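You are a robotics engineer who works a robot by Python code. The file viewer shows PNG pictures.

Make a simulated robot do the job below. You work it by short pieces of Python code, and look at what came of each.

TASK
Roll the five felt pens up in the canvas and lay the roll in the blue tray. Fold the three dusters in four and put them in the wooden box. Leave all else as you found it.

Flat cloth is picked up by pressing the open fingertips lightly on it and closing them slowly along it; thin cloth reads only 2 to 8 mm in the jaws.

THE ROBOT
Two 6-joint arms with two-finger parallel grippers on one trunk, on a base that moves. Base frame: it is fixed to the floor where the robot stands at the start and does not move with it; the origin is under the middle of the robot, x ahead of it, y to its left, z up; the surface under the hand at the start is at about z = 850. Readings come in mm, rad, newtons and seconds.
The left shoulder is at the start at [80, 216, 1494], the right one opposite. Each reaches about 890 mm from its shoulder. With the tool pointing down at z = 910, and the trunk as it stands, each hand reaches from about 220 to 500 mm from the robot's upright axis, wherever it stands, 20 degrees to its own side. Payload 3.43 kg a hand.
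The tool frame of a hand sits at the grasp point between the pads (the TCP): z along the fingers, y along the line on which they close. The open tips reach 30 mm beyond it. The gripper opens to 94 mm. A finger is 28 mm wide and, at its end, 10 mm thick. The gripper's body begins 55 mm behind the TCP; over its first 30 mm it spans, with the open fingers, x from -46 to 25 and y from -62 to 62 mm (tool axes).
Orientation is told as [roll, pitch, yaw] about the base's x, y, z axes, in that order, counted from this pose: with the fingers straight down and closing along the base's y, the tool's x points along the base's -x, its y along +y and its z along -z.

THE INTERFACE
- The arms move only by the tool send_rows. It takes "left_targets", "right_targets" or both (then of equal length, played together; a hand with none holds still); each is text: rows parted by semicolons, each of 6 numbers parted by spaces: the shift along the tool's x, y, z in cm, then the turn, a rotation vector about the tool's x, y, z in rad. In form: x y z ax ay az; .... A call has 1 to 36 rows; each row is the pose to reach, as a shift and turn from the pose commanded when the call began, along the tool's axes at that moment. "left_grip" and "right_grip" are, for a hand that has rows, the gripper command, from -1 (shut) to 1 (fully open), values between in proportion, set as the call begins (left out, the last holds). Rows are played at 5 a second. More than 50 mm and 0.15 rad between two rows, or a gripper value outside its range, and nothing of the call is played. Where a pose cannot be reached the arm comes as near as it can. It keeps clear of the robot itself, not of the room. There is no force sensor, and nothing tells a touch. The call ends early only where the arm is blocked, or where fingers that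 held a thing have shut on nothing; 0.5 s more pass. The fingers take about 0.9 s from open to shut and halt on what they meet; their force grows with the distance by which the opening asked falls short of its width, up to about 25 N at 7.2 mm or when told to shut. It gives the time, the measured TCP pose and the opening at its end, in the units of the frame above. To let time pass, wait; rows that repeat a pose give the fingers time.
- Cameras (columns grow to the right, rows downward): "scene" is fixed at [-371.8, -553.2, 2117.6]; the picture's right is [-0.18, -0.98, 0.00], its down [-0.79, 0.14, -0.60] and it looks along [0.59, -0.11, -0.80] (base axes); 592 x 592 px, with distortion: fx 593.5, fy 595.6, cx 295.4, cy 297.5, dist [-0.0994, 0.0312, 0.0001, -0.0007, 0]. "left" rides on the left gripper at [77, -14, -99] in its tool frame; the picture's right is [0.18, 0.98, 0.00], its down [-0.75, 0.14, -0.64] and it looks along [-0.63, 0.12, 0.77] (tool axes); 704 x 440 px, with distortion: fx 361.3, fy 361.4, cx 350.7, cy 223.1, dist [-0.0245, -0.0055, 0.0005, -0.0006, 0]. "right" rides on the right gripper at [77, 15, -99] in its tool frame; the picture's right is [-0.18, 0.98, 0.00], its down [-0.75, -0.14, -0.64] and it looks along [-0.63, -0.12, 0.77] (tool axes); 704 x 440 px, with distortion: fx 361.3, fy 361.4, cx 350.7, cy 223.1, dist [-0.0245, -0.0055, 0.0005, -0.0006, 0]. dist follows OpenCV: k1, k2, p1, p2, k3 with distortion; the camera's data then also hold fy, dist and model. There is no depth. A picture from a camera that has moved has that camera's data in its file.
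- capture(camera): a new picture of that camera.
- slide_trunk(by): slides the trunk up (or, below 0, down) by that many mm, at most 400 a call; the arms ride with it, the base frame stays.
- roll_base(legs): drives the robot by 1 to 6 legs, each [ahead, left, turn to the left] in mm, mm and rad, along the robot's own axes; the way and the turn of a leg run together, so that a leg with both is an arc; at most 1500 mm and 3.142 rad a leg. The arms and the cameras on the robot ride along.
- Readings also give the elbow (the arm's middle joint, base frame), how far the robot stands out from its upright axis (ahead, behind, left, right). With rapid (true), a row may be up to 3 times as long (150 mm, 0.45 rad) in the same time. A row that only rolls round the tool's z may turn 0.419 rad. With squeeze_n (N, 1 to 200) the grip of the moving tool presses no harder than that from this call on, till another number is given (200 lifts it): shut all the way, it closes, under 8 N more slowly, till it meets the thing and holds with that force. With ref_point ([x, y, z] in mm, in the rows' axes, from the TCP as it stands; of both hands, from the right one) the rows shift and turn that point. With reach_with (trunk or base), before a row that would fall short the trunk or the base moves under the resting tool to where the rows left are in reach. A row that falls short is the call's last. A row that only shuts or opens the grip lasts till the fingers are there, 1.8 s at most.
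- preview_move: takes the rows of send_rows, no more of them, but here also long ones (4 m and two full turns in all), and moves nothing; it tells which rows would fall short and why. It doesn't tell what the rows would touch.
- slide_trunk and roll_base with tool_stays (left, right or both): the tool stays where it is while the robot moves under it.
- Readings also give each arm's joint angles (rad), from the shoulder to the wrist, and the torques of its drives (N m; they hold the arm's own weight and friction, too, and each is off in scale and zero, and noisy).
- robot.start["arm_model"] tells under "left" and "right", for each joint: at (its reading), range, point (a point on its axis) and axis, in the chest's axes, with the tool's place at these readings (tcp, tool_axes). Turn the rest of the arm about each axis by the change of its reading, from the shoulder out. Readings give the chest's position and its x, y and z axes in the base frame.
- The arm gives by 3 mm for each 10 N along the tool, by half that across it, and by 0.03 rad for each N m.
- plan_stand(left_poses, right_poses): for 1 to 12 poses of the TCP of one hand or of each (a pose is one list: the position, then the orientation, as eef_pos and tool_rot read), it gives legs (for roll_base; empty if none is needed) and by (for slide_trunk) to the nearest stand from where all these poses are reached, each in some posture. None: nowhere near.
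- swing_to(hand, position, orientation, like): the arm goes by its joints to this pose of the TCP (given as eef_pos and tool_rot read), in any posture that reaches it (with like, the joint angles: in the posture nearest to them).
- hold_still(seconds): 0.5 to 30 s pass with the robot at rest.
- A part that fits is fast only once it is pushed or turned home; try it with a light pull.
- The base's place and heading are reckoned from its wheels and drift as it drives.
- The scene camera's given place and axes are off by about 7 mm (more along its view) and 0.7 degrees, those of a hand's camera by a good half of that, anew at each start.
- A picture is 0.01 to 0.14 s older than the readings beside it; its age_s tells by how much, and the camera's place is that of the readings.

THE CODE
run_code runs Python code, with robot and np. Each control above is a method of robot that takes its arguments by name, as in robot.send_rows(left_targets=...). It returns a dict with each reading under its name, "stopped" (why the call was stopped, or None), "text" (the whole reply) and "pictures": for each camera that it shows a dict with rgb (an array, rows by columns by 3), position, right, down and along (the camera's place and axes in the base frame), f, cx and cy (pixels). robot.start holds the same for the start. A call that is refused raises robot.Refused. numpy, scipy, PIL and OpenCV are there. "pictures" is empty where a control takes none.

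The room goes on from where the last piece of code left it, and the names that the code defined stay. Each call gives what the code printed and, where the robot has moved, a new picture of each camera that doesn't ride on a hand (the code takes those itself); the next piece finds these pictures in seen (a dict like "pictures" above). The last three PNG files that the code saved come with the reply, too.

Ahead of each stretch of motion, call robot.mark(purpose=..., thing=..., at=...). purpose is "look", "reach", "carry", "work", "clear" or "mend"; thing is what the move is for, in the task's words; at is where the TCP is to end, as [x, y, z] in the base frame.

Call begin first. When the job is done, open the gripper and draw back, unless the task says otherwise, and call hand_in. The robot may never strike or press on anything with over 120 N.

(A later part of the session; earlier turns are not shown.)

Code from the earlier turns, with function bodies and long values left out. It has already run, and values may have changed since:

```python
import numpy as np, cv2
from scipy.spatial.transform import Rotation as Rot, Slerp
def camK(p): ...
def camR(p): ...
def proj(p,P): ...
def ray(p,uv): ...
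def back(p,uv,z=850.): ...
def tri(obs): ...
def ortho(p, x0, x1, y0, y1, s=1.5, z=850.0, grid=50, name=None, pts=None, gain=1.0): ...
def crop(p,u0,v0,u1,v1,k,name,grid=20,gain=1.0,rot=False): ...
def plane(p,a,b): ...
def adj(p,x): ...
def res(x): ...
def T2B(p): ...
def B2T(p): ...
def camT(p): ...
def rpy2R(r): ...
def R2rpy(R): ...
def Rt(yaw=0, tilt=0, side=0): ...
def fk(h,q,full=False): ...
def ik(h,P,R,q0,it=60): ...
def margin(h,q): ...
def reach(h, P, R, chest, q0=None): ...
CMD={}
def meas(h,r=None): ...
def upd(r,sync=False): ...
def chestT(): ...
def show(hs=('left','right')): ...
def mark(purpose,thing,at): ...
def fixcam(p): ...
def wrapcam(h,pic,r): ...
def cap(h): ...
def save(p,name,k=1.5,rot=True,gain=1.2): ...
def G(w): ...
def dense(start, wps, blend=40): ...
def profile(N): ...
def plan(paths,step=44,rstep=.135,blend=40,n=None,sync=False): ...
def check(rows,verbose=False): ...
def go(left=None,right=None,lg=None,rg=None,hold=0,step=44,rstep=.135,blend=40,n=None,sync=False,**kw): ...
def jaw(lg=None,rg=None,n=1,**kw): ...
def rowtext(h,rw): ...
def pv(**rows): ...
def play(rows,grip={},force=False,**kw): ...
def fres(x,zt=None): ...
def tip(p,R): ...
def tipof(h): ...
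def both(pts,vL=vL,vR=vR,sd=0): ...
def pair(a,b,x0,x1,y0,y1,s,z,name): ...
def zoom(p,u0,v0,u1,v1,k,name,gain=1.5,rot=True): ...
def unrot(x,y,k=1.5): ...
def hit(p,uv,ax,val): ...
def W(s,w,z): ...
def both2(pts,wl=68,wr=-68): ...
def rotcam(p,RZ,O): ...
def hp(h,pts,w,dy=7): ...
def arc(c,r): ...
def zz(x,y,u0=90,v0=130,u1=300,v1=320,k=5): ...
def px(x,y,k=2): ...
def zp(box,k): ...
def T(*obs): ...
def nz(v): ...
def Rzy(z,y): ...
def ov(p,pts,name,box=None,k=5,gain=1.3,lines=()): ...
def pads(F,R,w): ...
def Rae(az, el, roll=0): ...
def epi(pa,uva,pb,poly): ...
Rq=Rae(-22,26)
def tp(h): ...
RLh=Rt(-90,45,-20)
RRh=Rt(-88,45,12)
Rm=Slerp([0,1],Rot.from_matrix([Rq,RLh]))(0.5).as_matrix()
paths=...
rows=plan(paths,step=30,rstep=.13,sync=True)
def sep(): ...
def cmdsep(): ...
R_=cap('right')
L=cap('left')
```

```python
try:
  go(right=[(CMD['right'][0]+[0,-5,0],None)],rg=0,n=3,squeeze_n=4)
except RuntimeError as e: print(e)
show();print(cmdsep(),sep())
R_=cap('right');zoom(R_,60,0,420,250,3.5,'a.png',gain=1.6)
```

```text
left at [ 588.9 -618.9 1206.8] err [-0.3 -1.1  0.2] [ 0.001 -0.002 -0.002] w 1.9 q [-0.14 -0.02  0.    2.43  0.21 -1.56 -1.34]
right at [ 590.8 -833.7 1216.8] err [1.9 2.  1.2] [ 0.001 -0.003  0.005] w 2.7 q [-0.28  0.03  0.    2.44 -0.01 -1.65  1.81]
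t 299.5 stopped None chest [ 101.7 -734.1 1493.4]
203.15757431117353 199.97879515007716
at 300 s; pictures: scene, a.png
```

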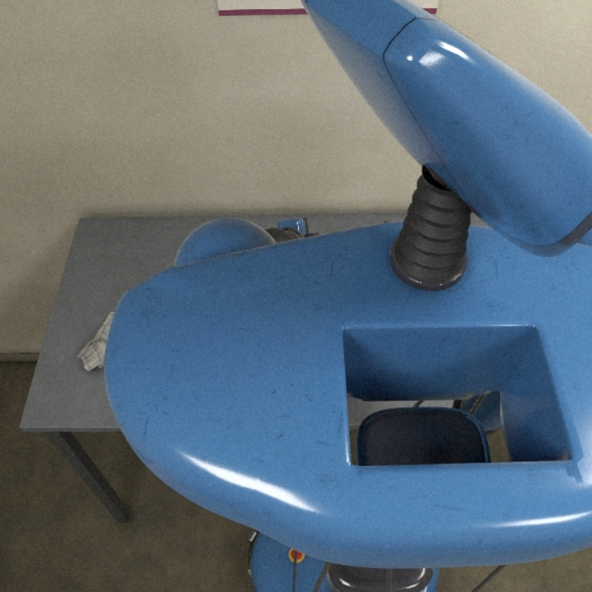

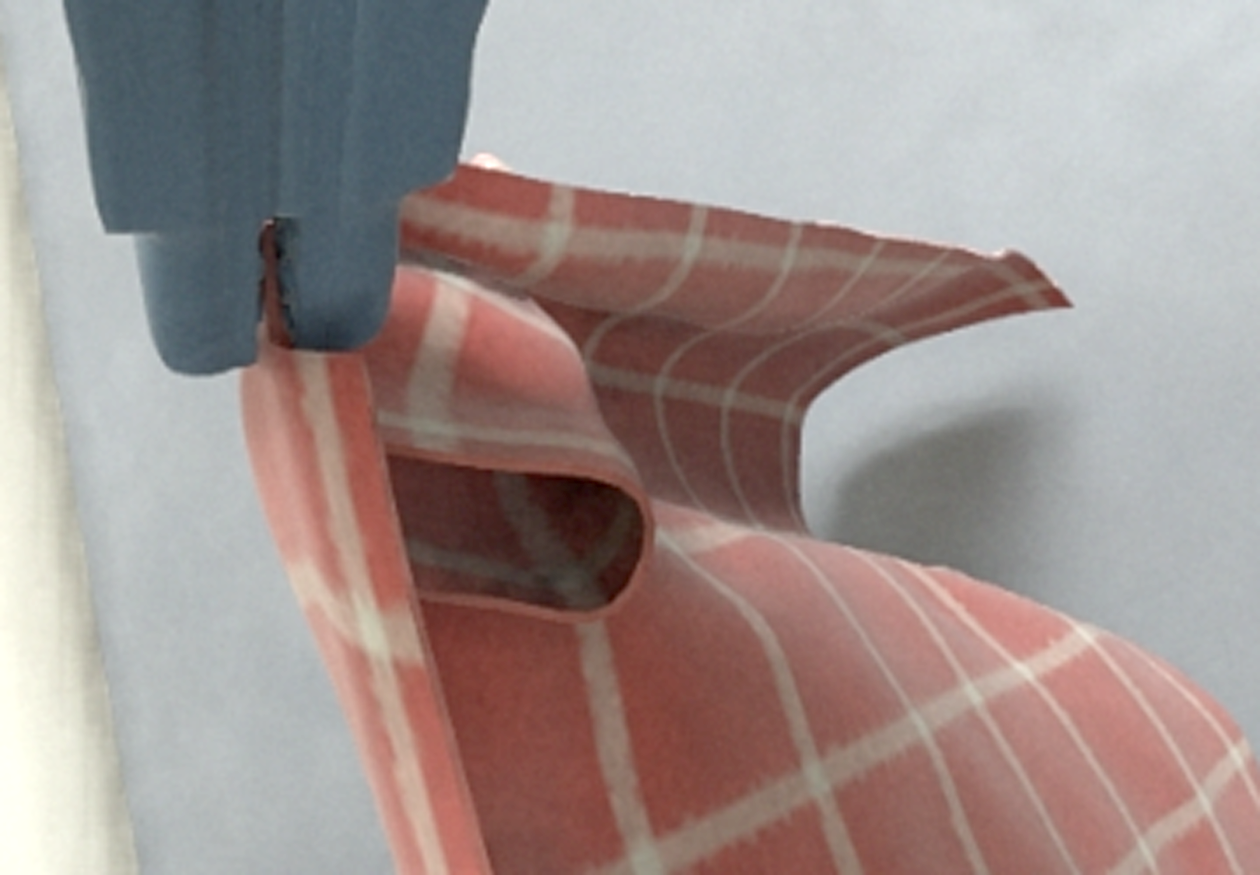

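```python
try:
  go(left=[(CMD['left'][0]+[0,12,1],None)],right=[(CMD['right'][0]+[0,-12,0],None)],n=6)
except RuntimeError as e: print(e)
show();print(cmdsep(),sep())
R_=cap('right');zoom(R_,60,0,420,250,3.5,'a.png',gain=1.6)
L=cap('left');zoom(L,100,0,460,320,3,'b.png',gain=1.6)
```

```text
left at [ 589.  -605.7 1207.8] err [-0.2  0.1  0.2] [ 0.003 -0.003  0.   ] w 1.9 q [-0.1  -0.03  0.    2.44  0.24 -1.57 -1.37]
right at [ 591.1 -846.4 1216.4] err [2.2 1.2 0.8] [-0.002 -0.001  0.001] w 2.3 q [-0.24  0.02  0.    2.44  0.01 -1.66  1.78]
t 303.1 stopped None chest [ 101.8 -734.1 1493.4]
227.1079038695043 226.13892316611143
at 305 s; pictures: scene, a.png, b.png
```

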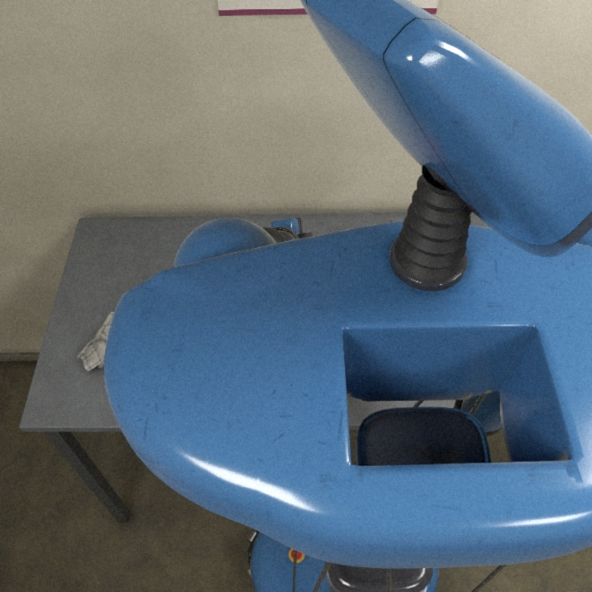

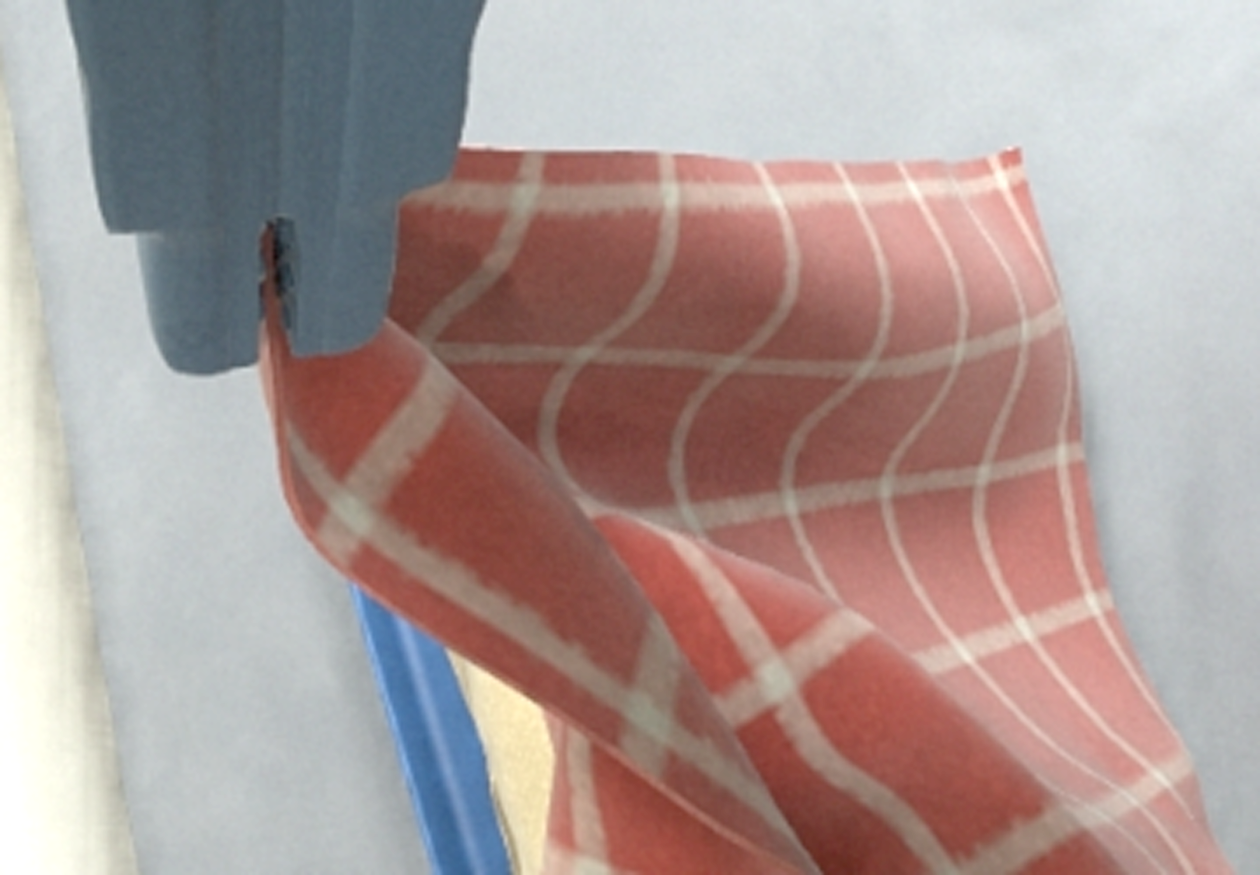

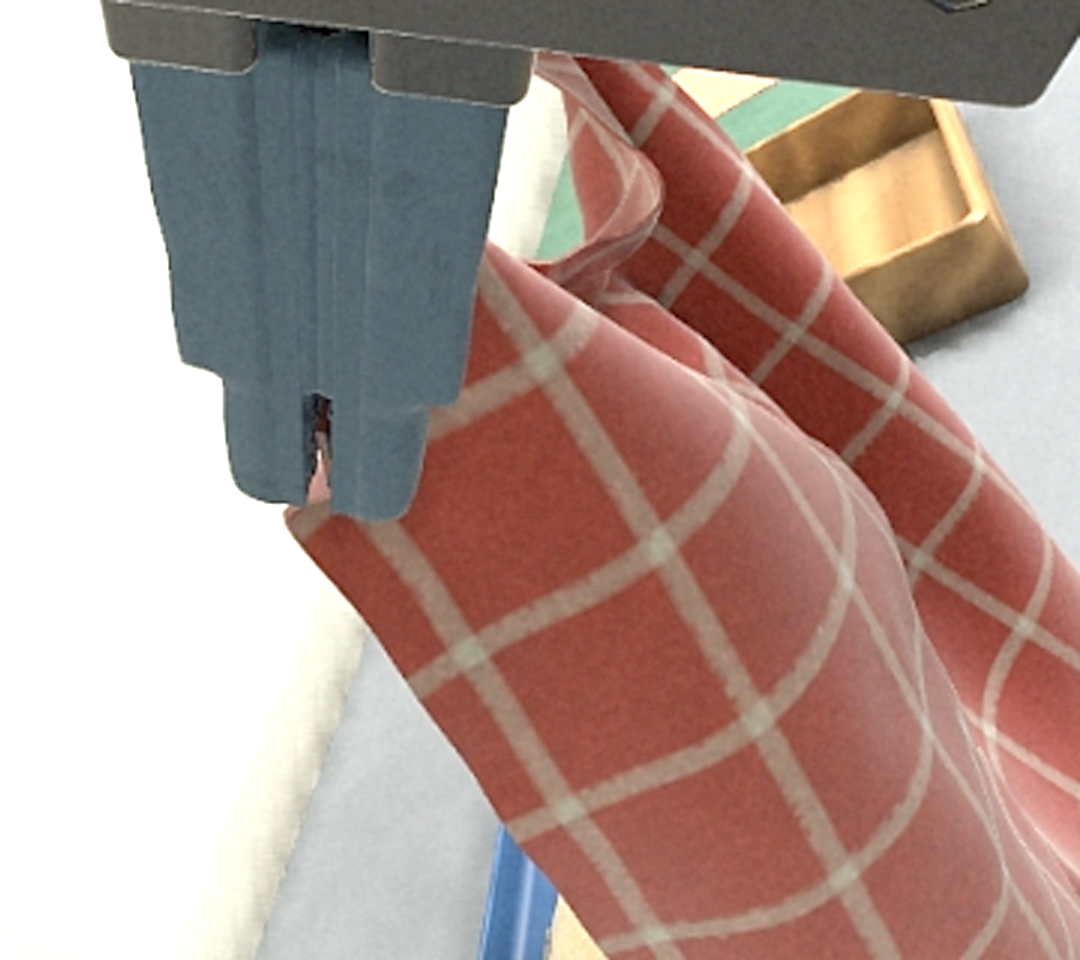

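```python
R_=cap('right');save(R_,'r.png',k=2,gain=1.3);L=cap('left');save(L,'l.png',k=2,gain=1.3)
```

```text
at 308 s; pictures: r.png, l.png
```

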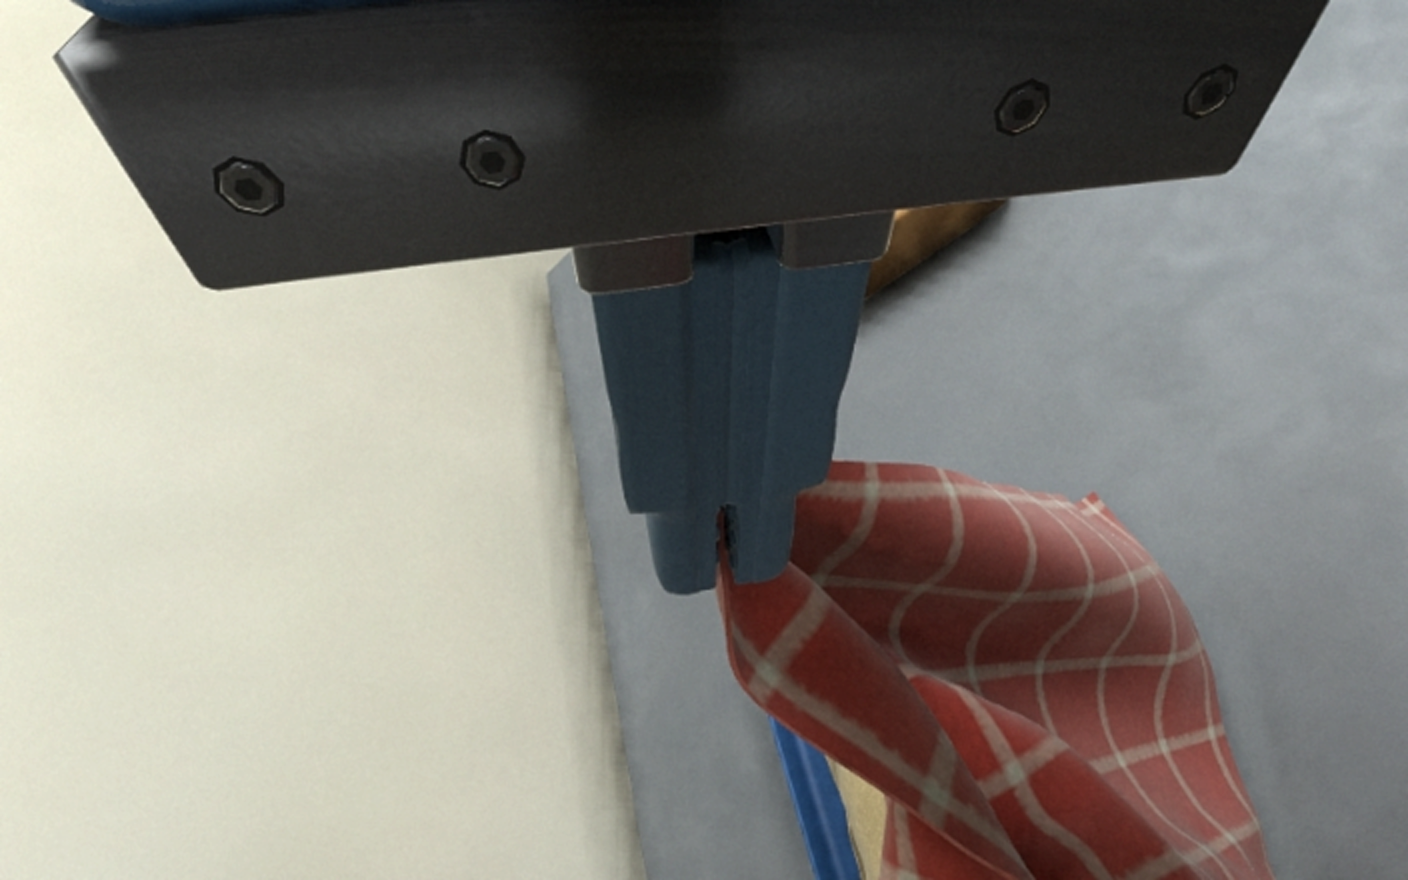

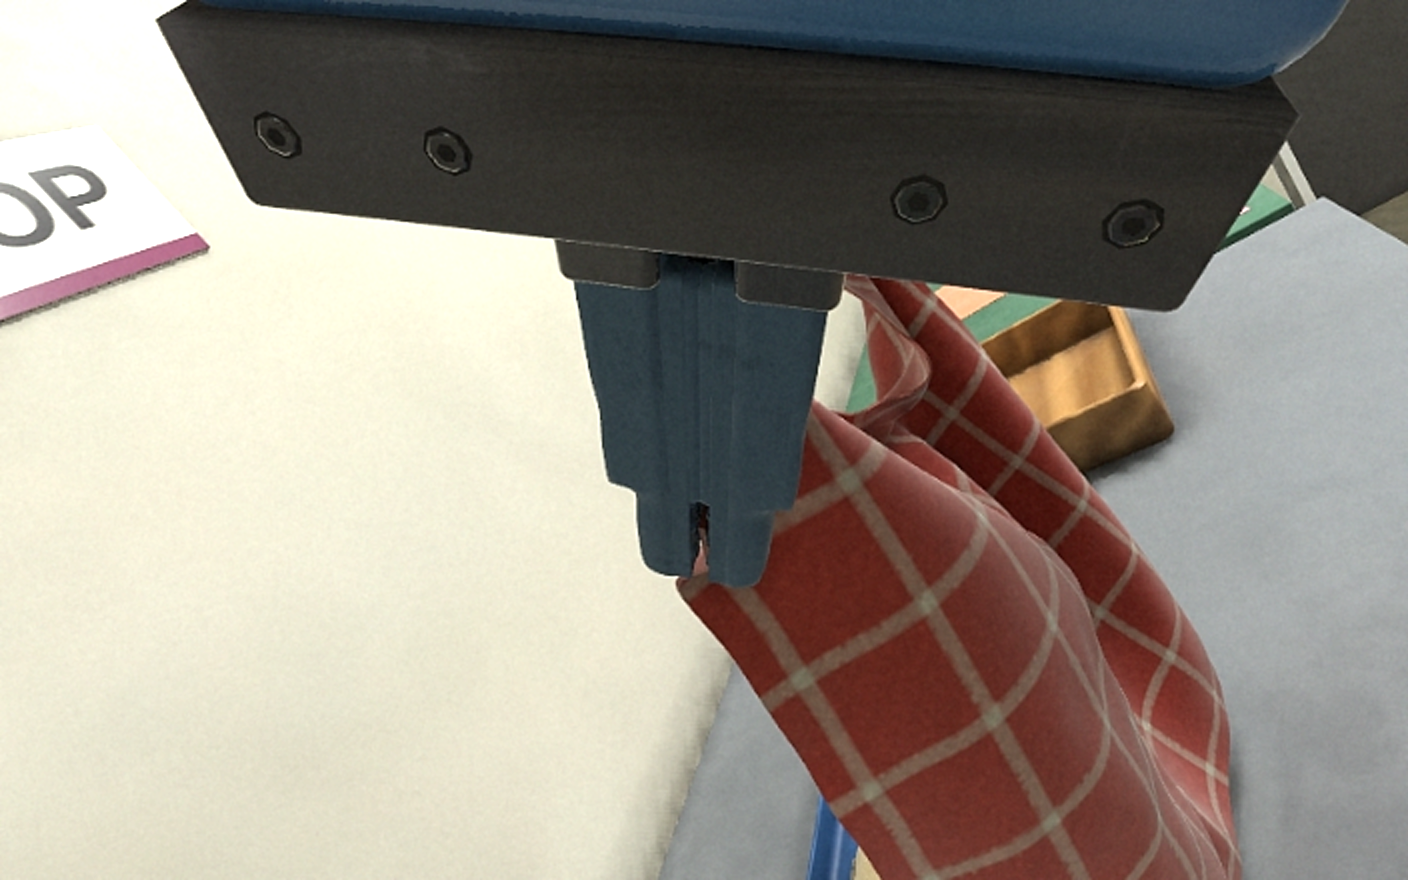

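```python
VC=-733
def two(u,z,t,sepv,sl=-5,sr=22,vc=None,yl=-90,yr=-90):
    vc=VC if vc is None else vc
    return tip((u,vc+sepv/2,z),Rt(yl,t,sl)),tip((u,vc-sepv/2,z),Rt(yr,t,sr))
def go2(wps,**kw):
    return go(left=[w[0] for w in wps],right=[w[1] for w in wps],sync=True,**kw)
mark('work','red duster',two(640,1190,45,282)[0][0])
try: go2([two(640,1190,45,282)],step=12,squeeze_n=25)
except RuntimeError as e: print(e)
show();print(cmdsep(),sep())
R_=cap('right');save(R_,'r.png',k=2,gain=1.3);L=cap('left');save(L,'l.png',k=2,gain=1.3)
```

```text
left at [ 618.5 -589.6 1211.3] err [-0.3  0.   0.2] [ 0.002  0.    -0.003] w 1.9 q [-0.19  0.08  0.    2.37 -0.05 -1.66 -1.41]
right at [ 621.5 -883.3 1210.2] err [2.2 0.8 1. ] [-0.004 -0.002  0.003] w 1.9 q [ 0.01  0.05  0.    2.35  0.35 -1.58  1.71]
t 309.2 stopped None chest [ 101.8 -734.1 1493.4]
282.0 281.25914418357945
at 311 s; pictures: scene, r.png, l.png
```

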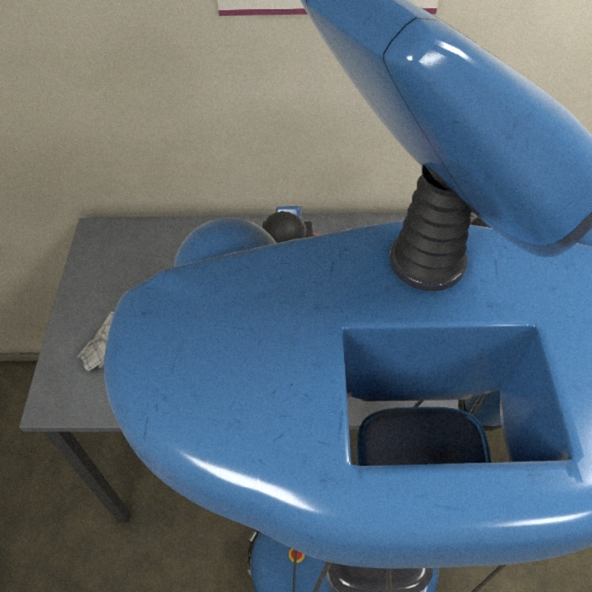

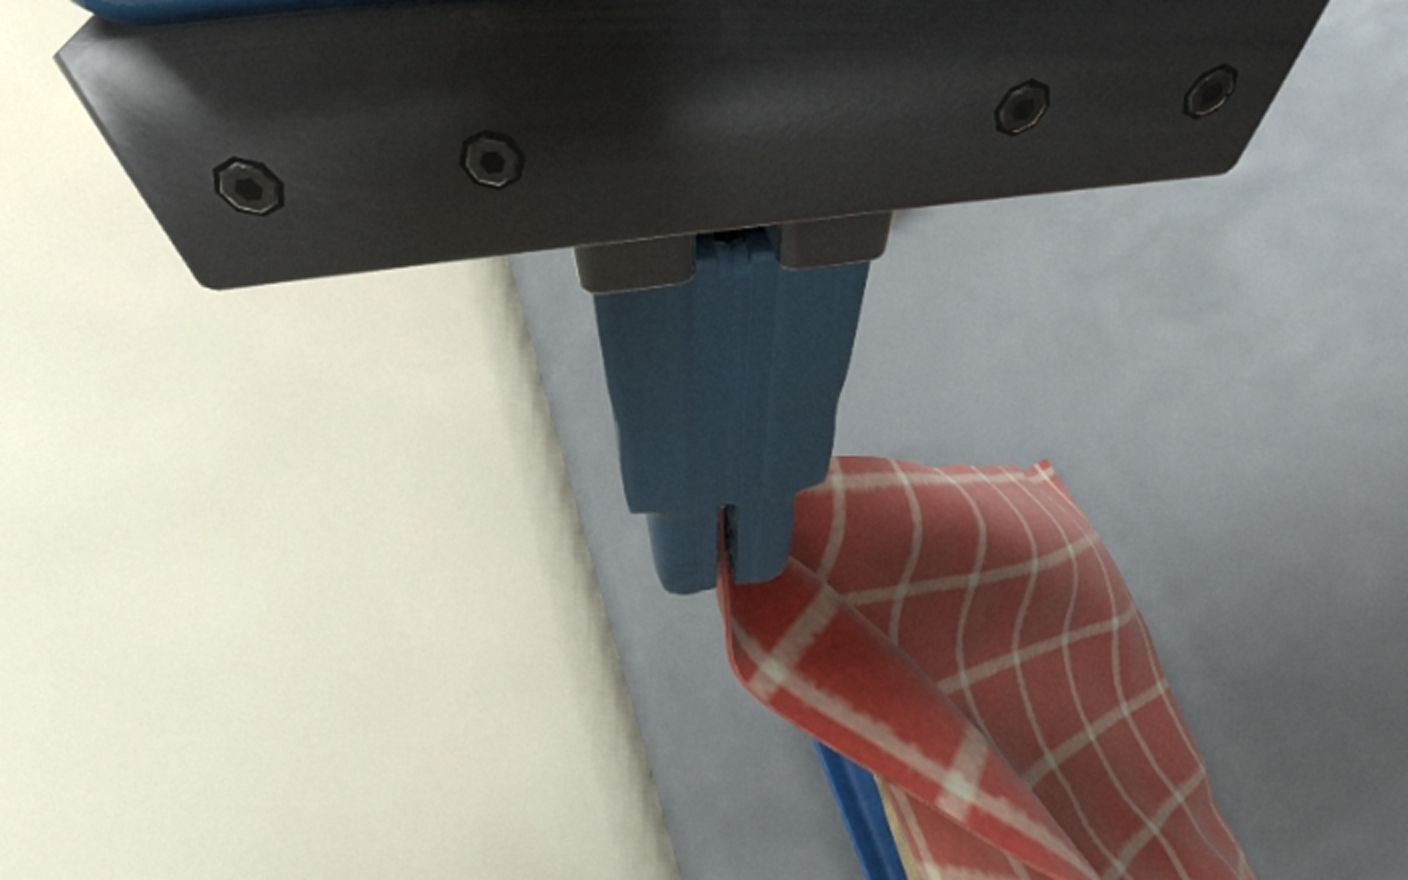

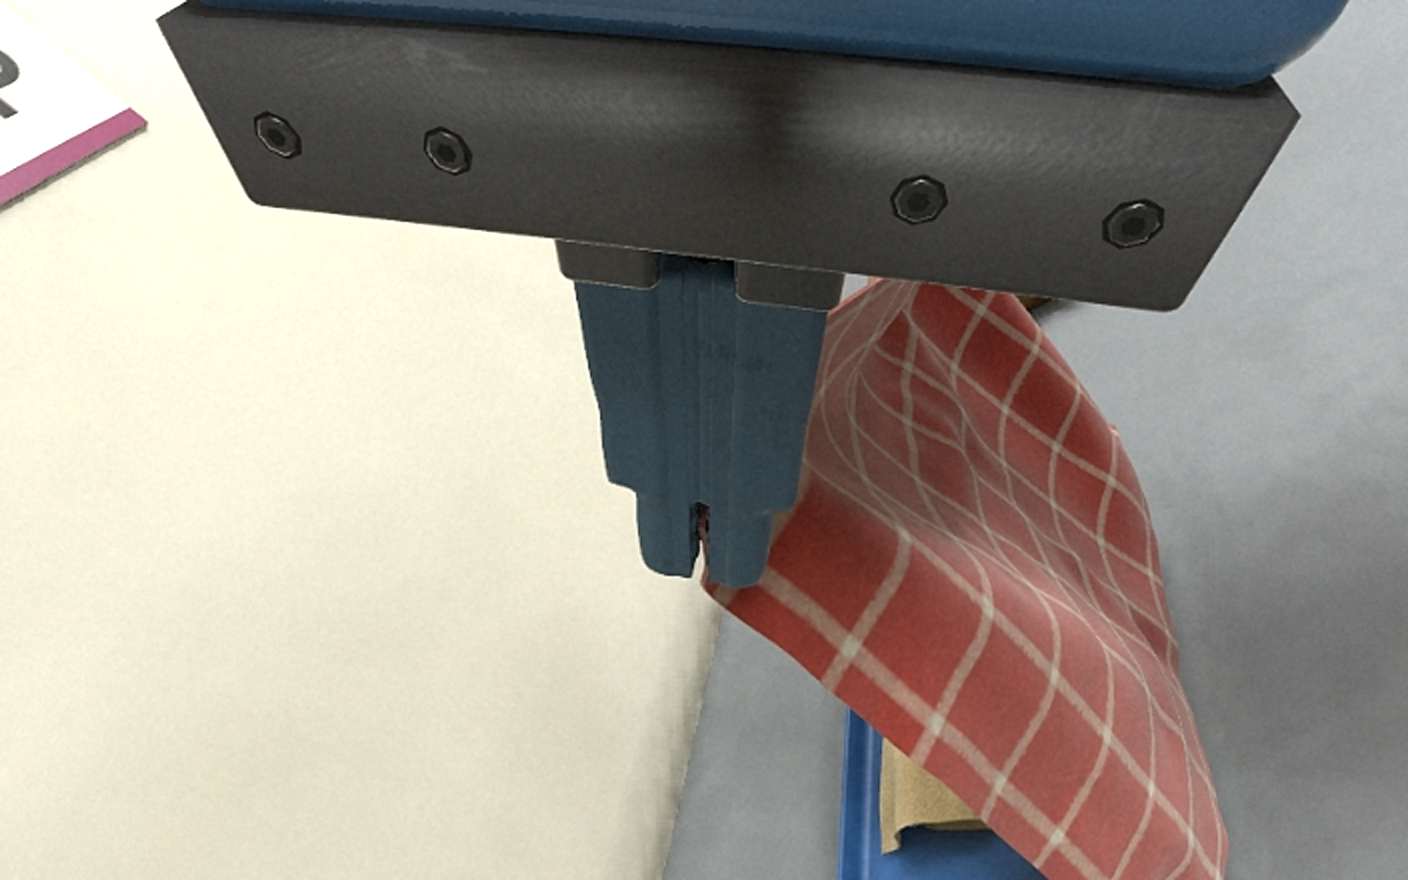

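```python
wps=[two(655,1182,45,294),two(610,1140,40,298),two(520,1050,30,298),two(410,950,18,298)]
mark('work','red duster',wps[-1][0][0])
rows=plan(dict(left=[w[0] for w in wps],right=[w[1] for w in wps]),step=30,sync=True,blend=25);print(check(rows,True),pv(**rows))
try: play(rows)
except RuntimeError as e: print(e)
show();print(cmdsep(),sep())
R_=cap('right');save(R_,'r.png',k=2,gain=1.3);L=cap('left');save(L,'l.png',k=2,gain=1.3)
```

```text
left 13 rows; margin 0.2 jump 0.07 end [-0.29 -0.54  0.    2.26 -0.   -1.39 -1.29]
right 13 rows; margin 0.23 jump 0.07 end [ 0.13 -0.56  0.    2.22  0.42 -1.39  1.43]
True every row is in reach
left at [ 400.6 -581.5  978.4] err [-0.2 -0.  -0. ] [-0.003 -0.001  0.004] w 1.9 q [-0.29 -0.55  0.    2.26 -0.   -1.38 -1.28]
right at [ 402.8 -893.4  977.4] err [ 1.8 -0.4  1. ] [-0.003  0.004  0.004] w 1.9 q [ 0.13 -0.55  0.    2.22  0.42 -1.4   1.43]
t 314.4 stopped None chest [ 101.7 -734.  1493.4]
298.0 298.303733430846
at 315 s; pictures: scene, r.png, l.png
```

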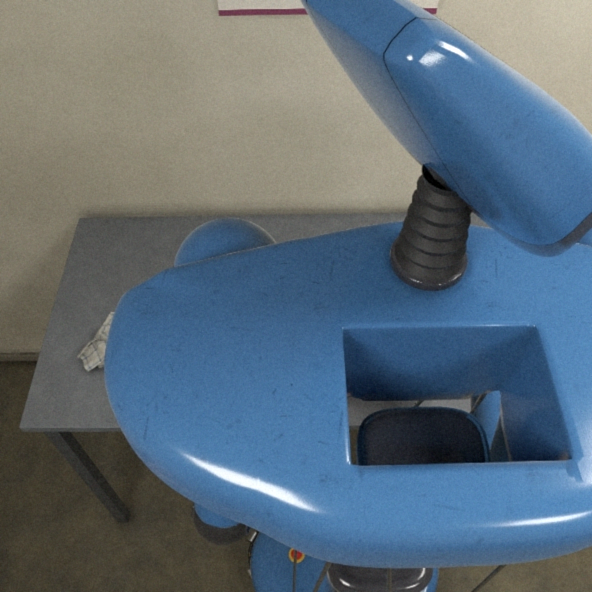

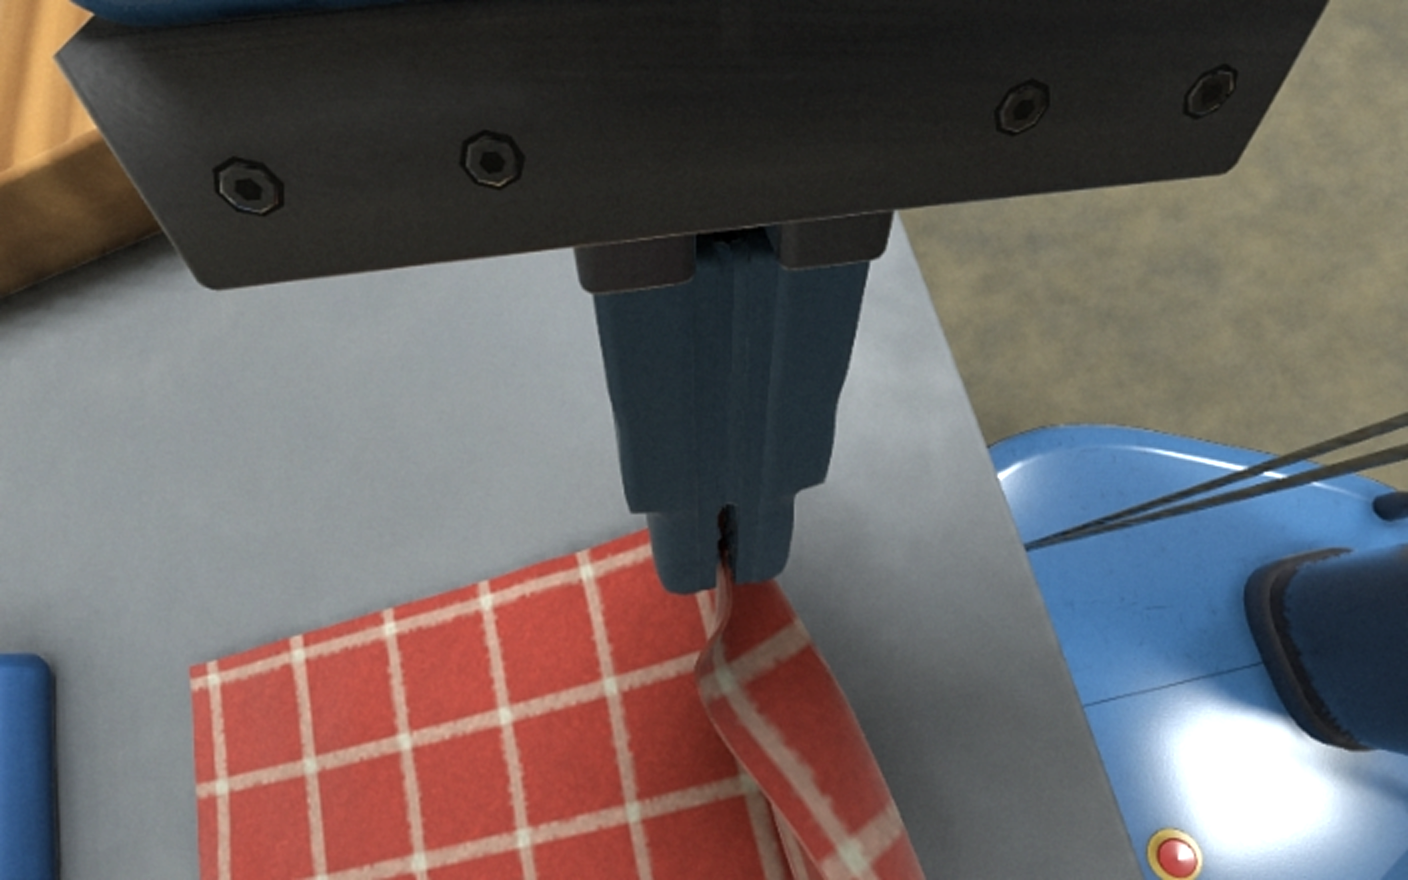

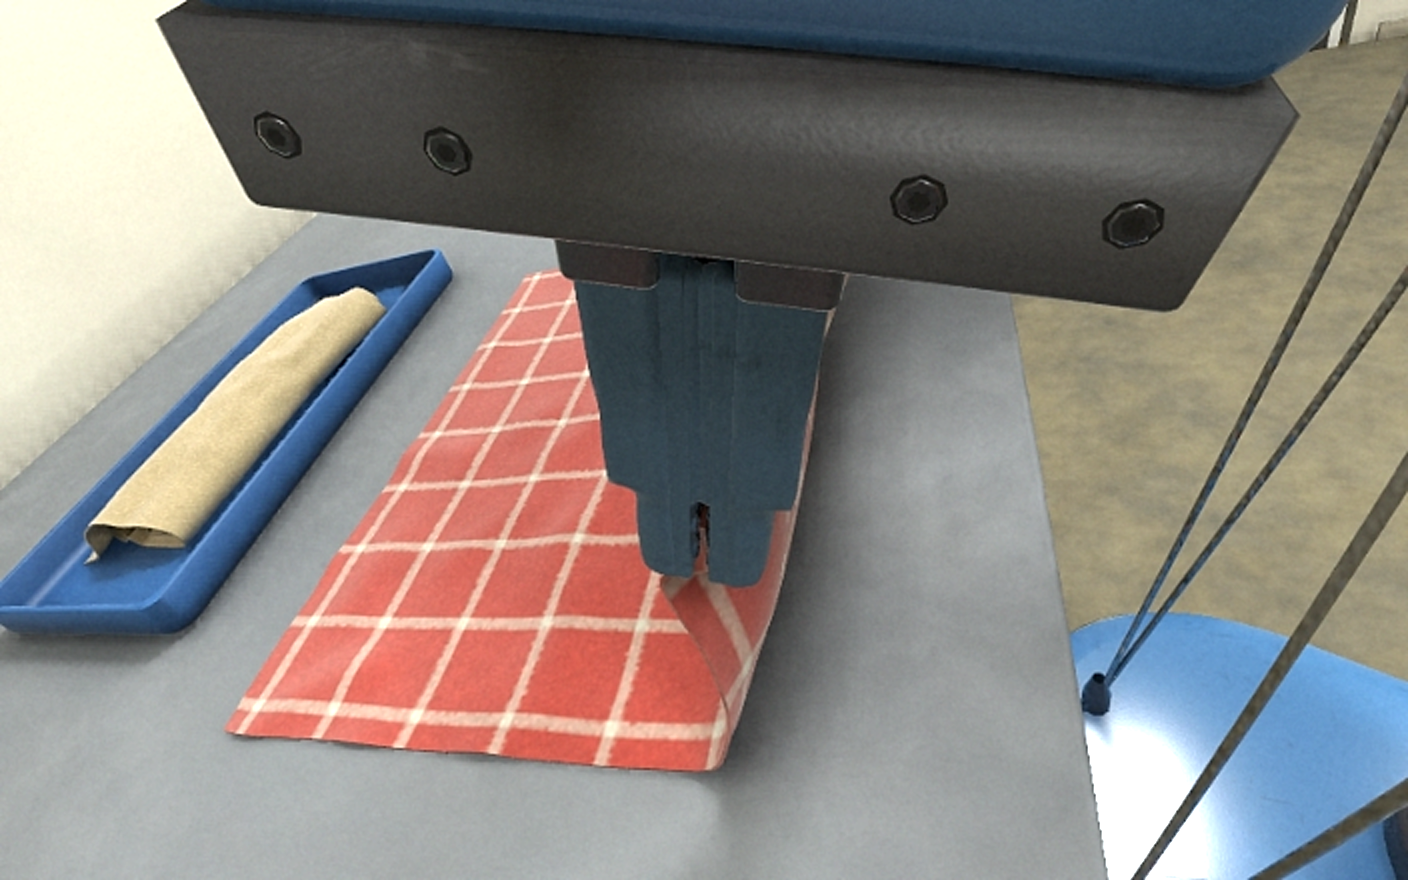

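```python
print('FL',back(L,px(224,732),852).round(1),'FR',back(R_,px(190,666),852).round(1),back(L,px(526,275),852).round(1))
print([back(L,px(*q),852).round(1) for q in[(252,705),(330,712),(413,715),(506,719),(614,727)]])
print([back(R_,px(*q),852).round(1) for q in[(213,682),(297,654),(390,628),(486,601),(586,571)]])
pair(L,R_,380,720,-940,-530,2.2,852,'a.png')
```

```text
FL [ 640.6 -564.6  852. ] FR [ 648.1 -899.5  852. ] [ 645.9 -899.3  852. ]
[array([ 635.1, -576.4,  852. ]), array([ 592.8, -576.8,  852. ]), array([ 553.5, -578.7,  852. ]), array([ 513.7, -580.2,  852. ]), array([ 471.9, -580.6,  852. ])]
[array([ 637.3, -891.2,  852. ]), array([ 598.1, -893.6,  852. ]), array([ 557.3, -894.3,  852. ]), array([ 517.6, -894.9,  852. ]), array([ 478.3, -896.2,  852. ])]
at 315 s; pictures: a.png
```

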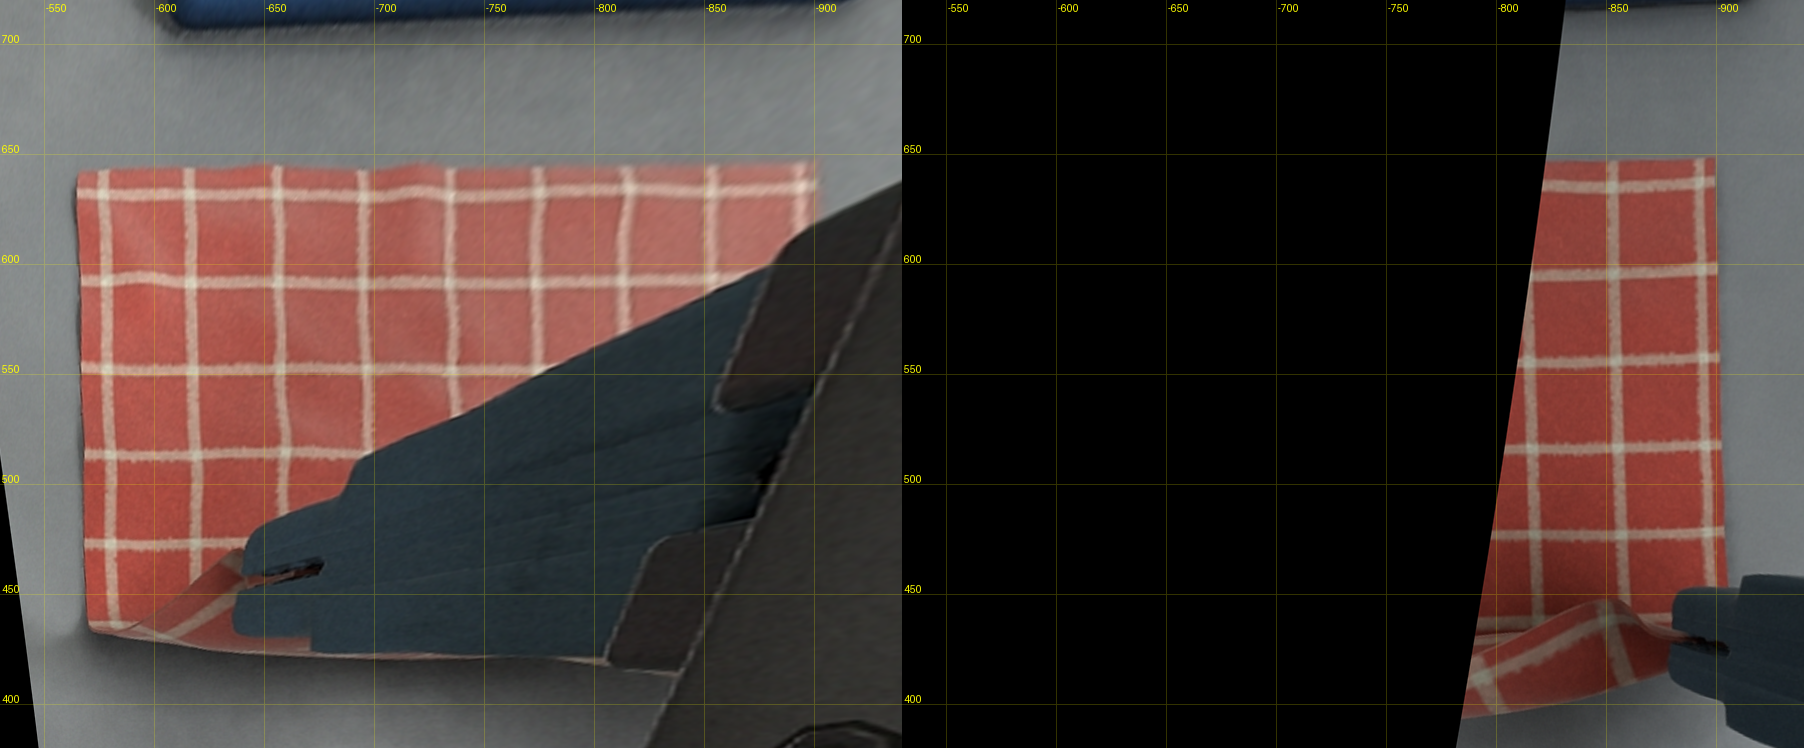

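```python
def two2(pl,pr,t,sl=-5,sr=20,yl=-89,yr=-89): return tip(pl,Rt(yl,t,sl)),tip(pr,Rt(yr,t,sr))
wps=[two2((475,-580,972),(481,-891,972),8),two2((565,-579,945),(571,-893,945),-4),two2((610,-578,888),(616,-894,890),-12)]
mark('work','red duster',wps[-1][0][0])
rows=plan(dict(left=[w[0] for w in wps],right=[w[1] for w in wps]),step=28,sync=True,blend=40);print(check(rows,True),pv(**rows))
try: play(rows)
except RuntimeError as e: print(e)
show();print(cmdsep(),sep())
R_=cap('right');save(R_,'r.png',k=1.6,gain=1.3);L=cap('left');save(L,'l.png',k=1.6,gain=1.3)
pair(L,R_,430,700,-940,-530,2.2,852,'a.png')
```

```text
left 11 rows; margin 0.15 jump 0.17 end [-0.09  0.37  0.    1.16  0.1  -1.73 -1.46]
right 11 rows; margin 0.17 jump 0.17 end [ 0.06  0.38  0.    1.1   0.34 -1.71  1.51]
True every row is in reach
left at [ 616.7 -575.8  917.5] err [ 0.5 -0.4  0.3] [-0.006 -0.001 -0.   ] w 1.9 q [-0.09  0.37  0.    1.16  0.11 -1.73 -1.47]
right at [ 624.4 -903.1  918.9] err [2.3 1.1 1.4] [-0.001  0.003  0.002] w 1.9 q [ 0.05  0.39  0.    1.1   0.34 -1.71  1.51]
t 317.2 stopped None chest [ 101.9 -734.1 1493.4]
316.0632848022687 314.5092834854248
at 317 s; pictures: scene, r.png, l.png, a.png
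```

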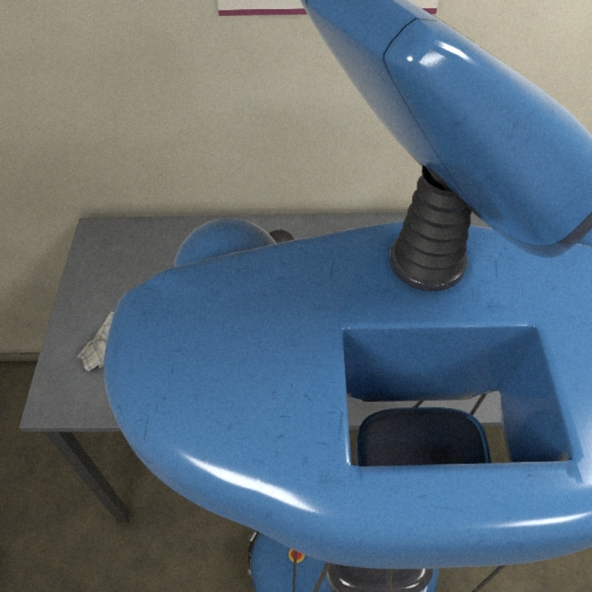

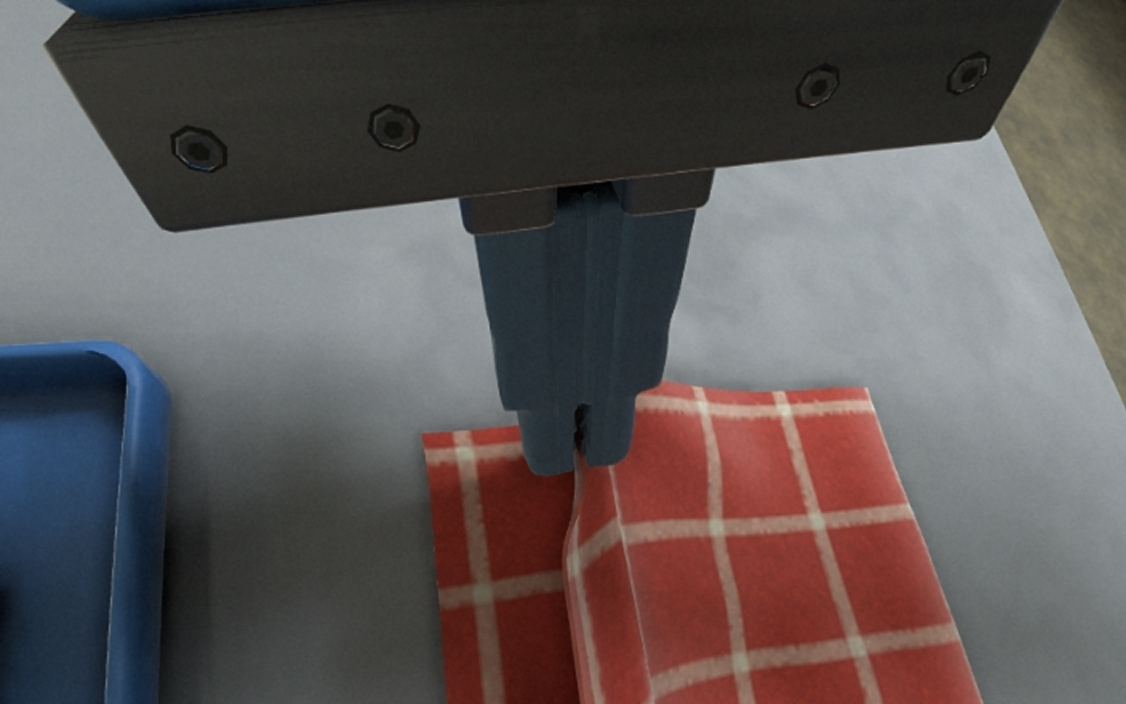

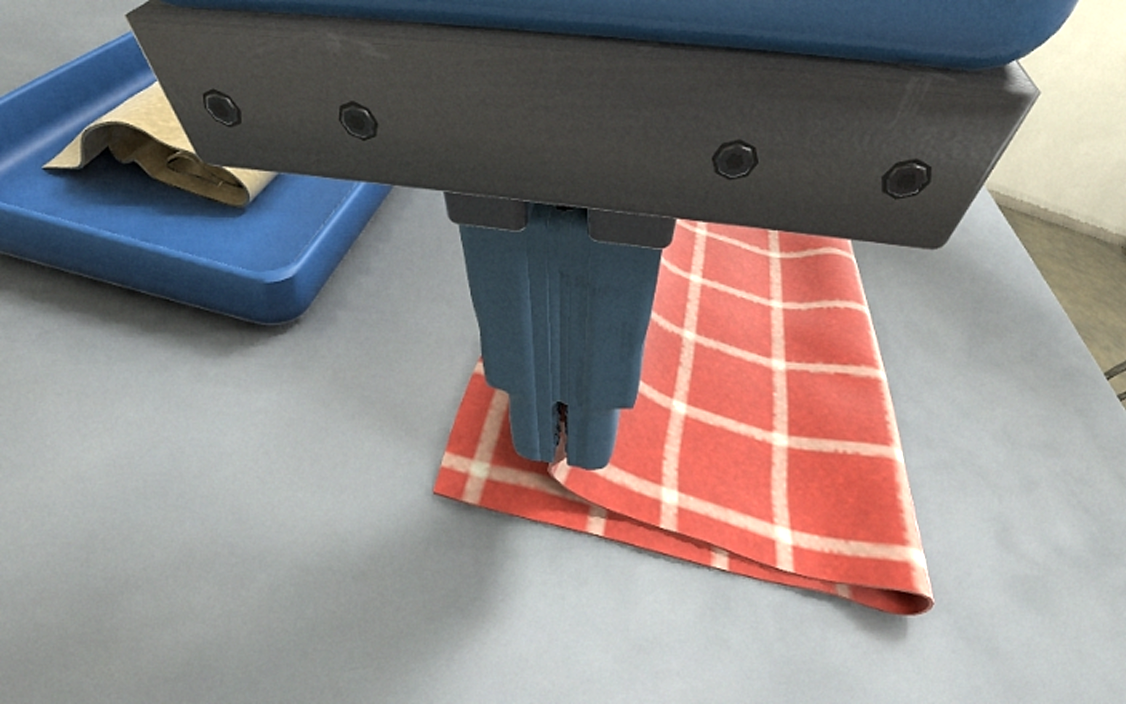

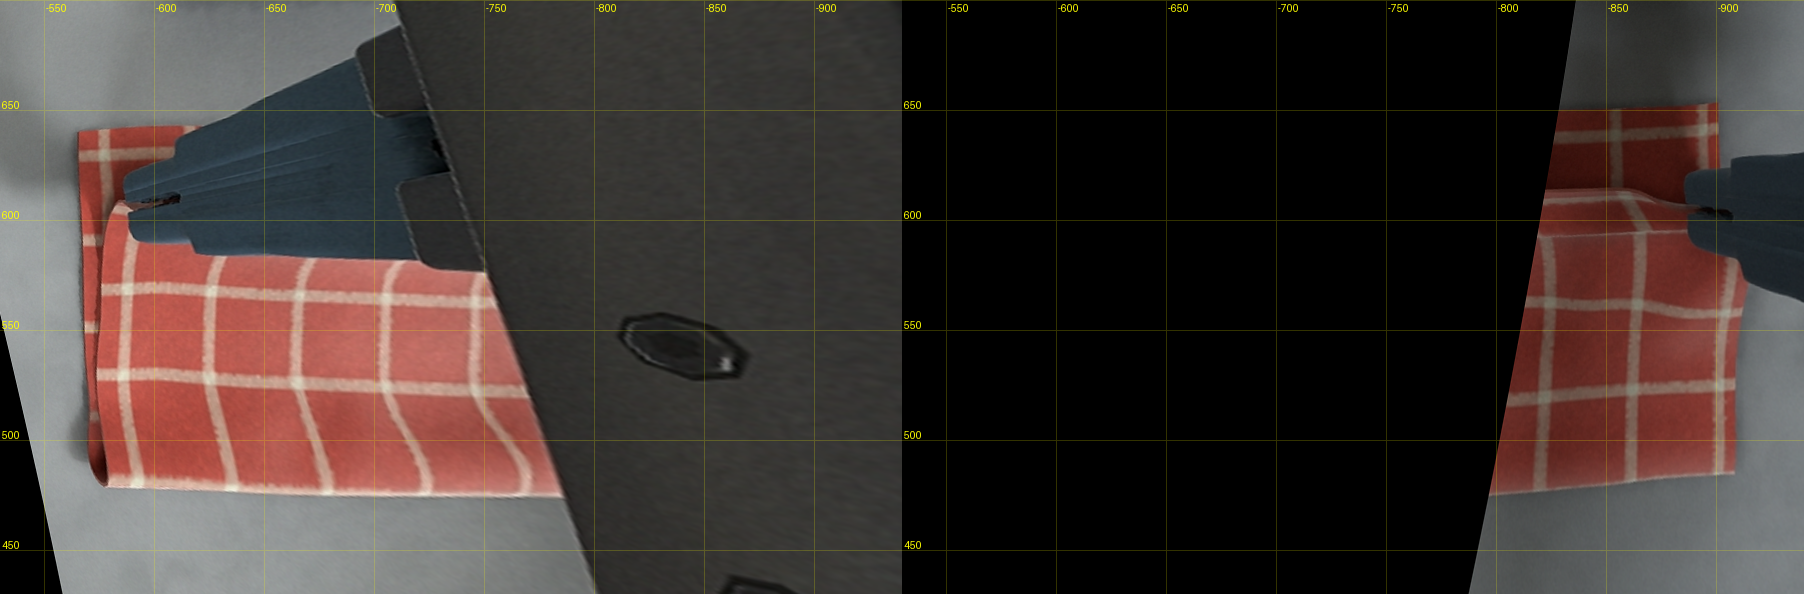

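```python
go2([two2((624,-574,859),(634,-890,862),-14)],step=14)
show()
mark('clear','red duster',(650,-574,900))
try: go2([two2((650,-574,861),(660,-890,864),-10)],lg=16,rg=16,n=5,squeeze_n=25)
except RuntimeError as e: print(e)
go2([two2((640,-560,915),(648,-905,918),0,-5,12)],step=30)
show()
R_=cap('right');save(R_,'r.png',k=1.6,gain=1.3);L=cap('left');save(L,'l.png',k=1.6,gain=1.3)
pair(L,R_,430,700,-940,-530,2.2,853,'a.png')
```

```text
left at [ 631.1 -572.3  889.3] err [-0.1 -0.9  1.3] [-0.002 -0.     0.002] w 1.9 q [-0.08  0.47  0.    0.9   0.1  -1.61 -1.49]
right at [ 643.5 -899.2  891.4] err [2.4 1.  2.1] [0.001 0.004 0.006] w 1.9 q [ 0.04  0.53  0.    0.76  0.34 -1.57  1.46]
t 318.3 stopped None chest [ 101.5 -734.1 1493.4]
left at [ 640.  -557.6  944.8] err [ 0.  -0.2 -0.1] [-0.002 -0.006 -0.001] w 16.0 q [-0.05  0.29  0.    1.38  0.09 -1.66 -1.5 ]
right at [ 650.3 -911.3  948.6] err [ 2.3 -0.   1.3] [-0.003 -0.003  0.004] w 16.0 q [ 0.01  0.31  0.    1.34  0.21 -1.65  1.56]
t 320.7 stopped None chest [ 102.4 -734.1 1493.4]
at 321 s; pictures: scene, r.png, l.png, a.png
```

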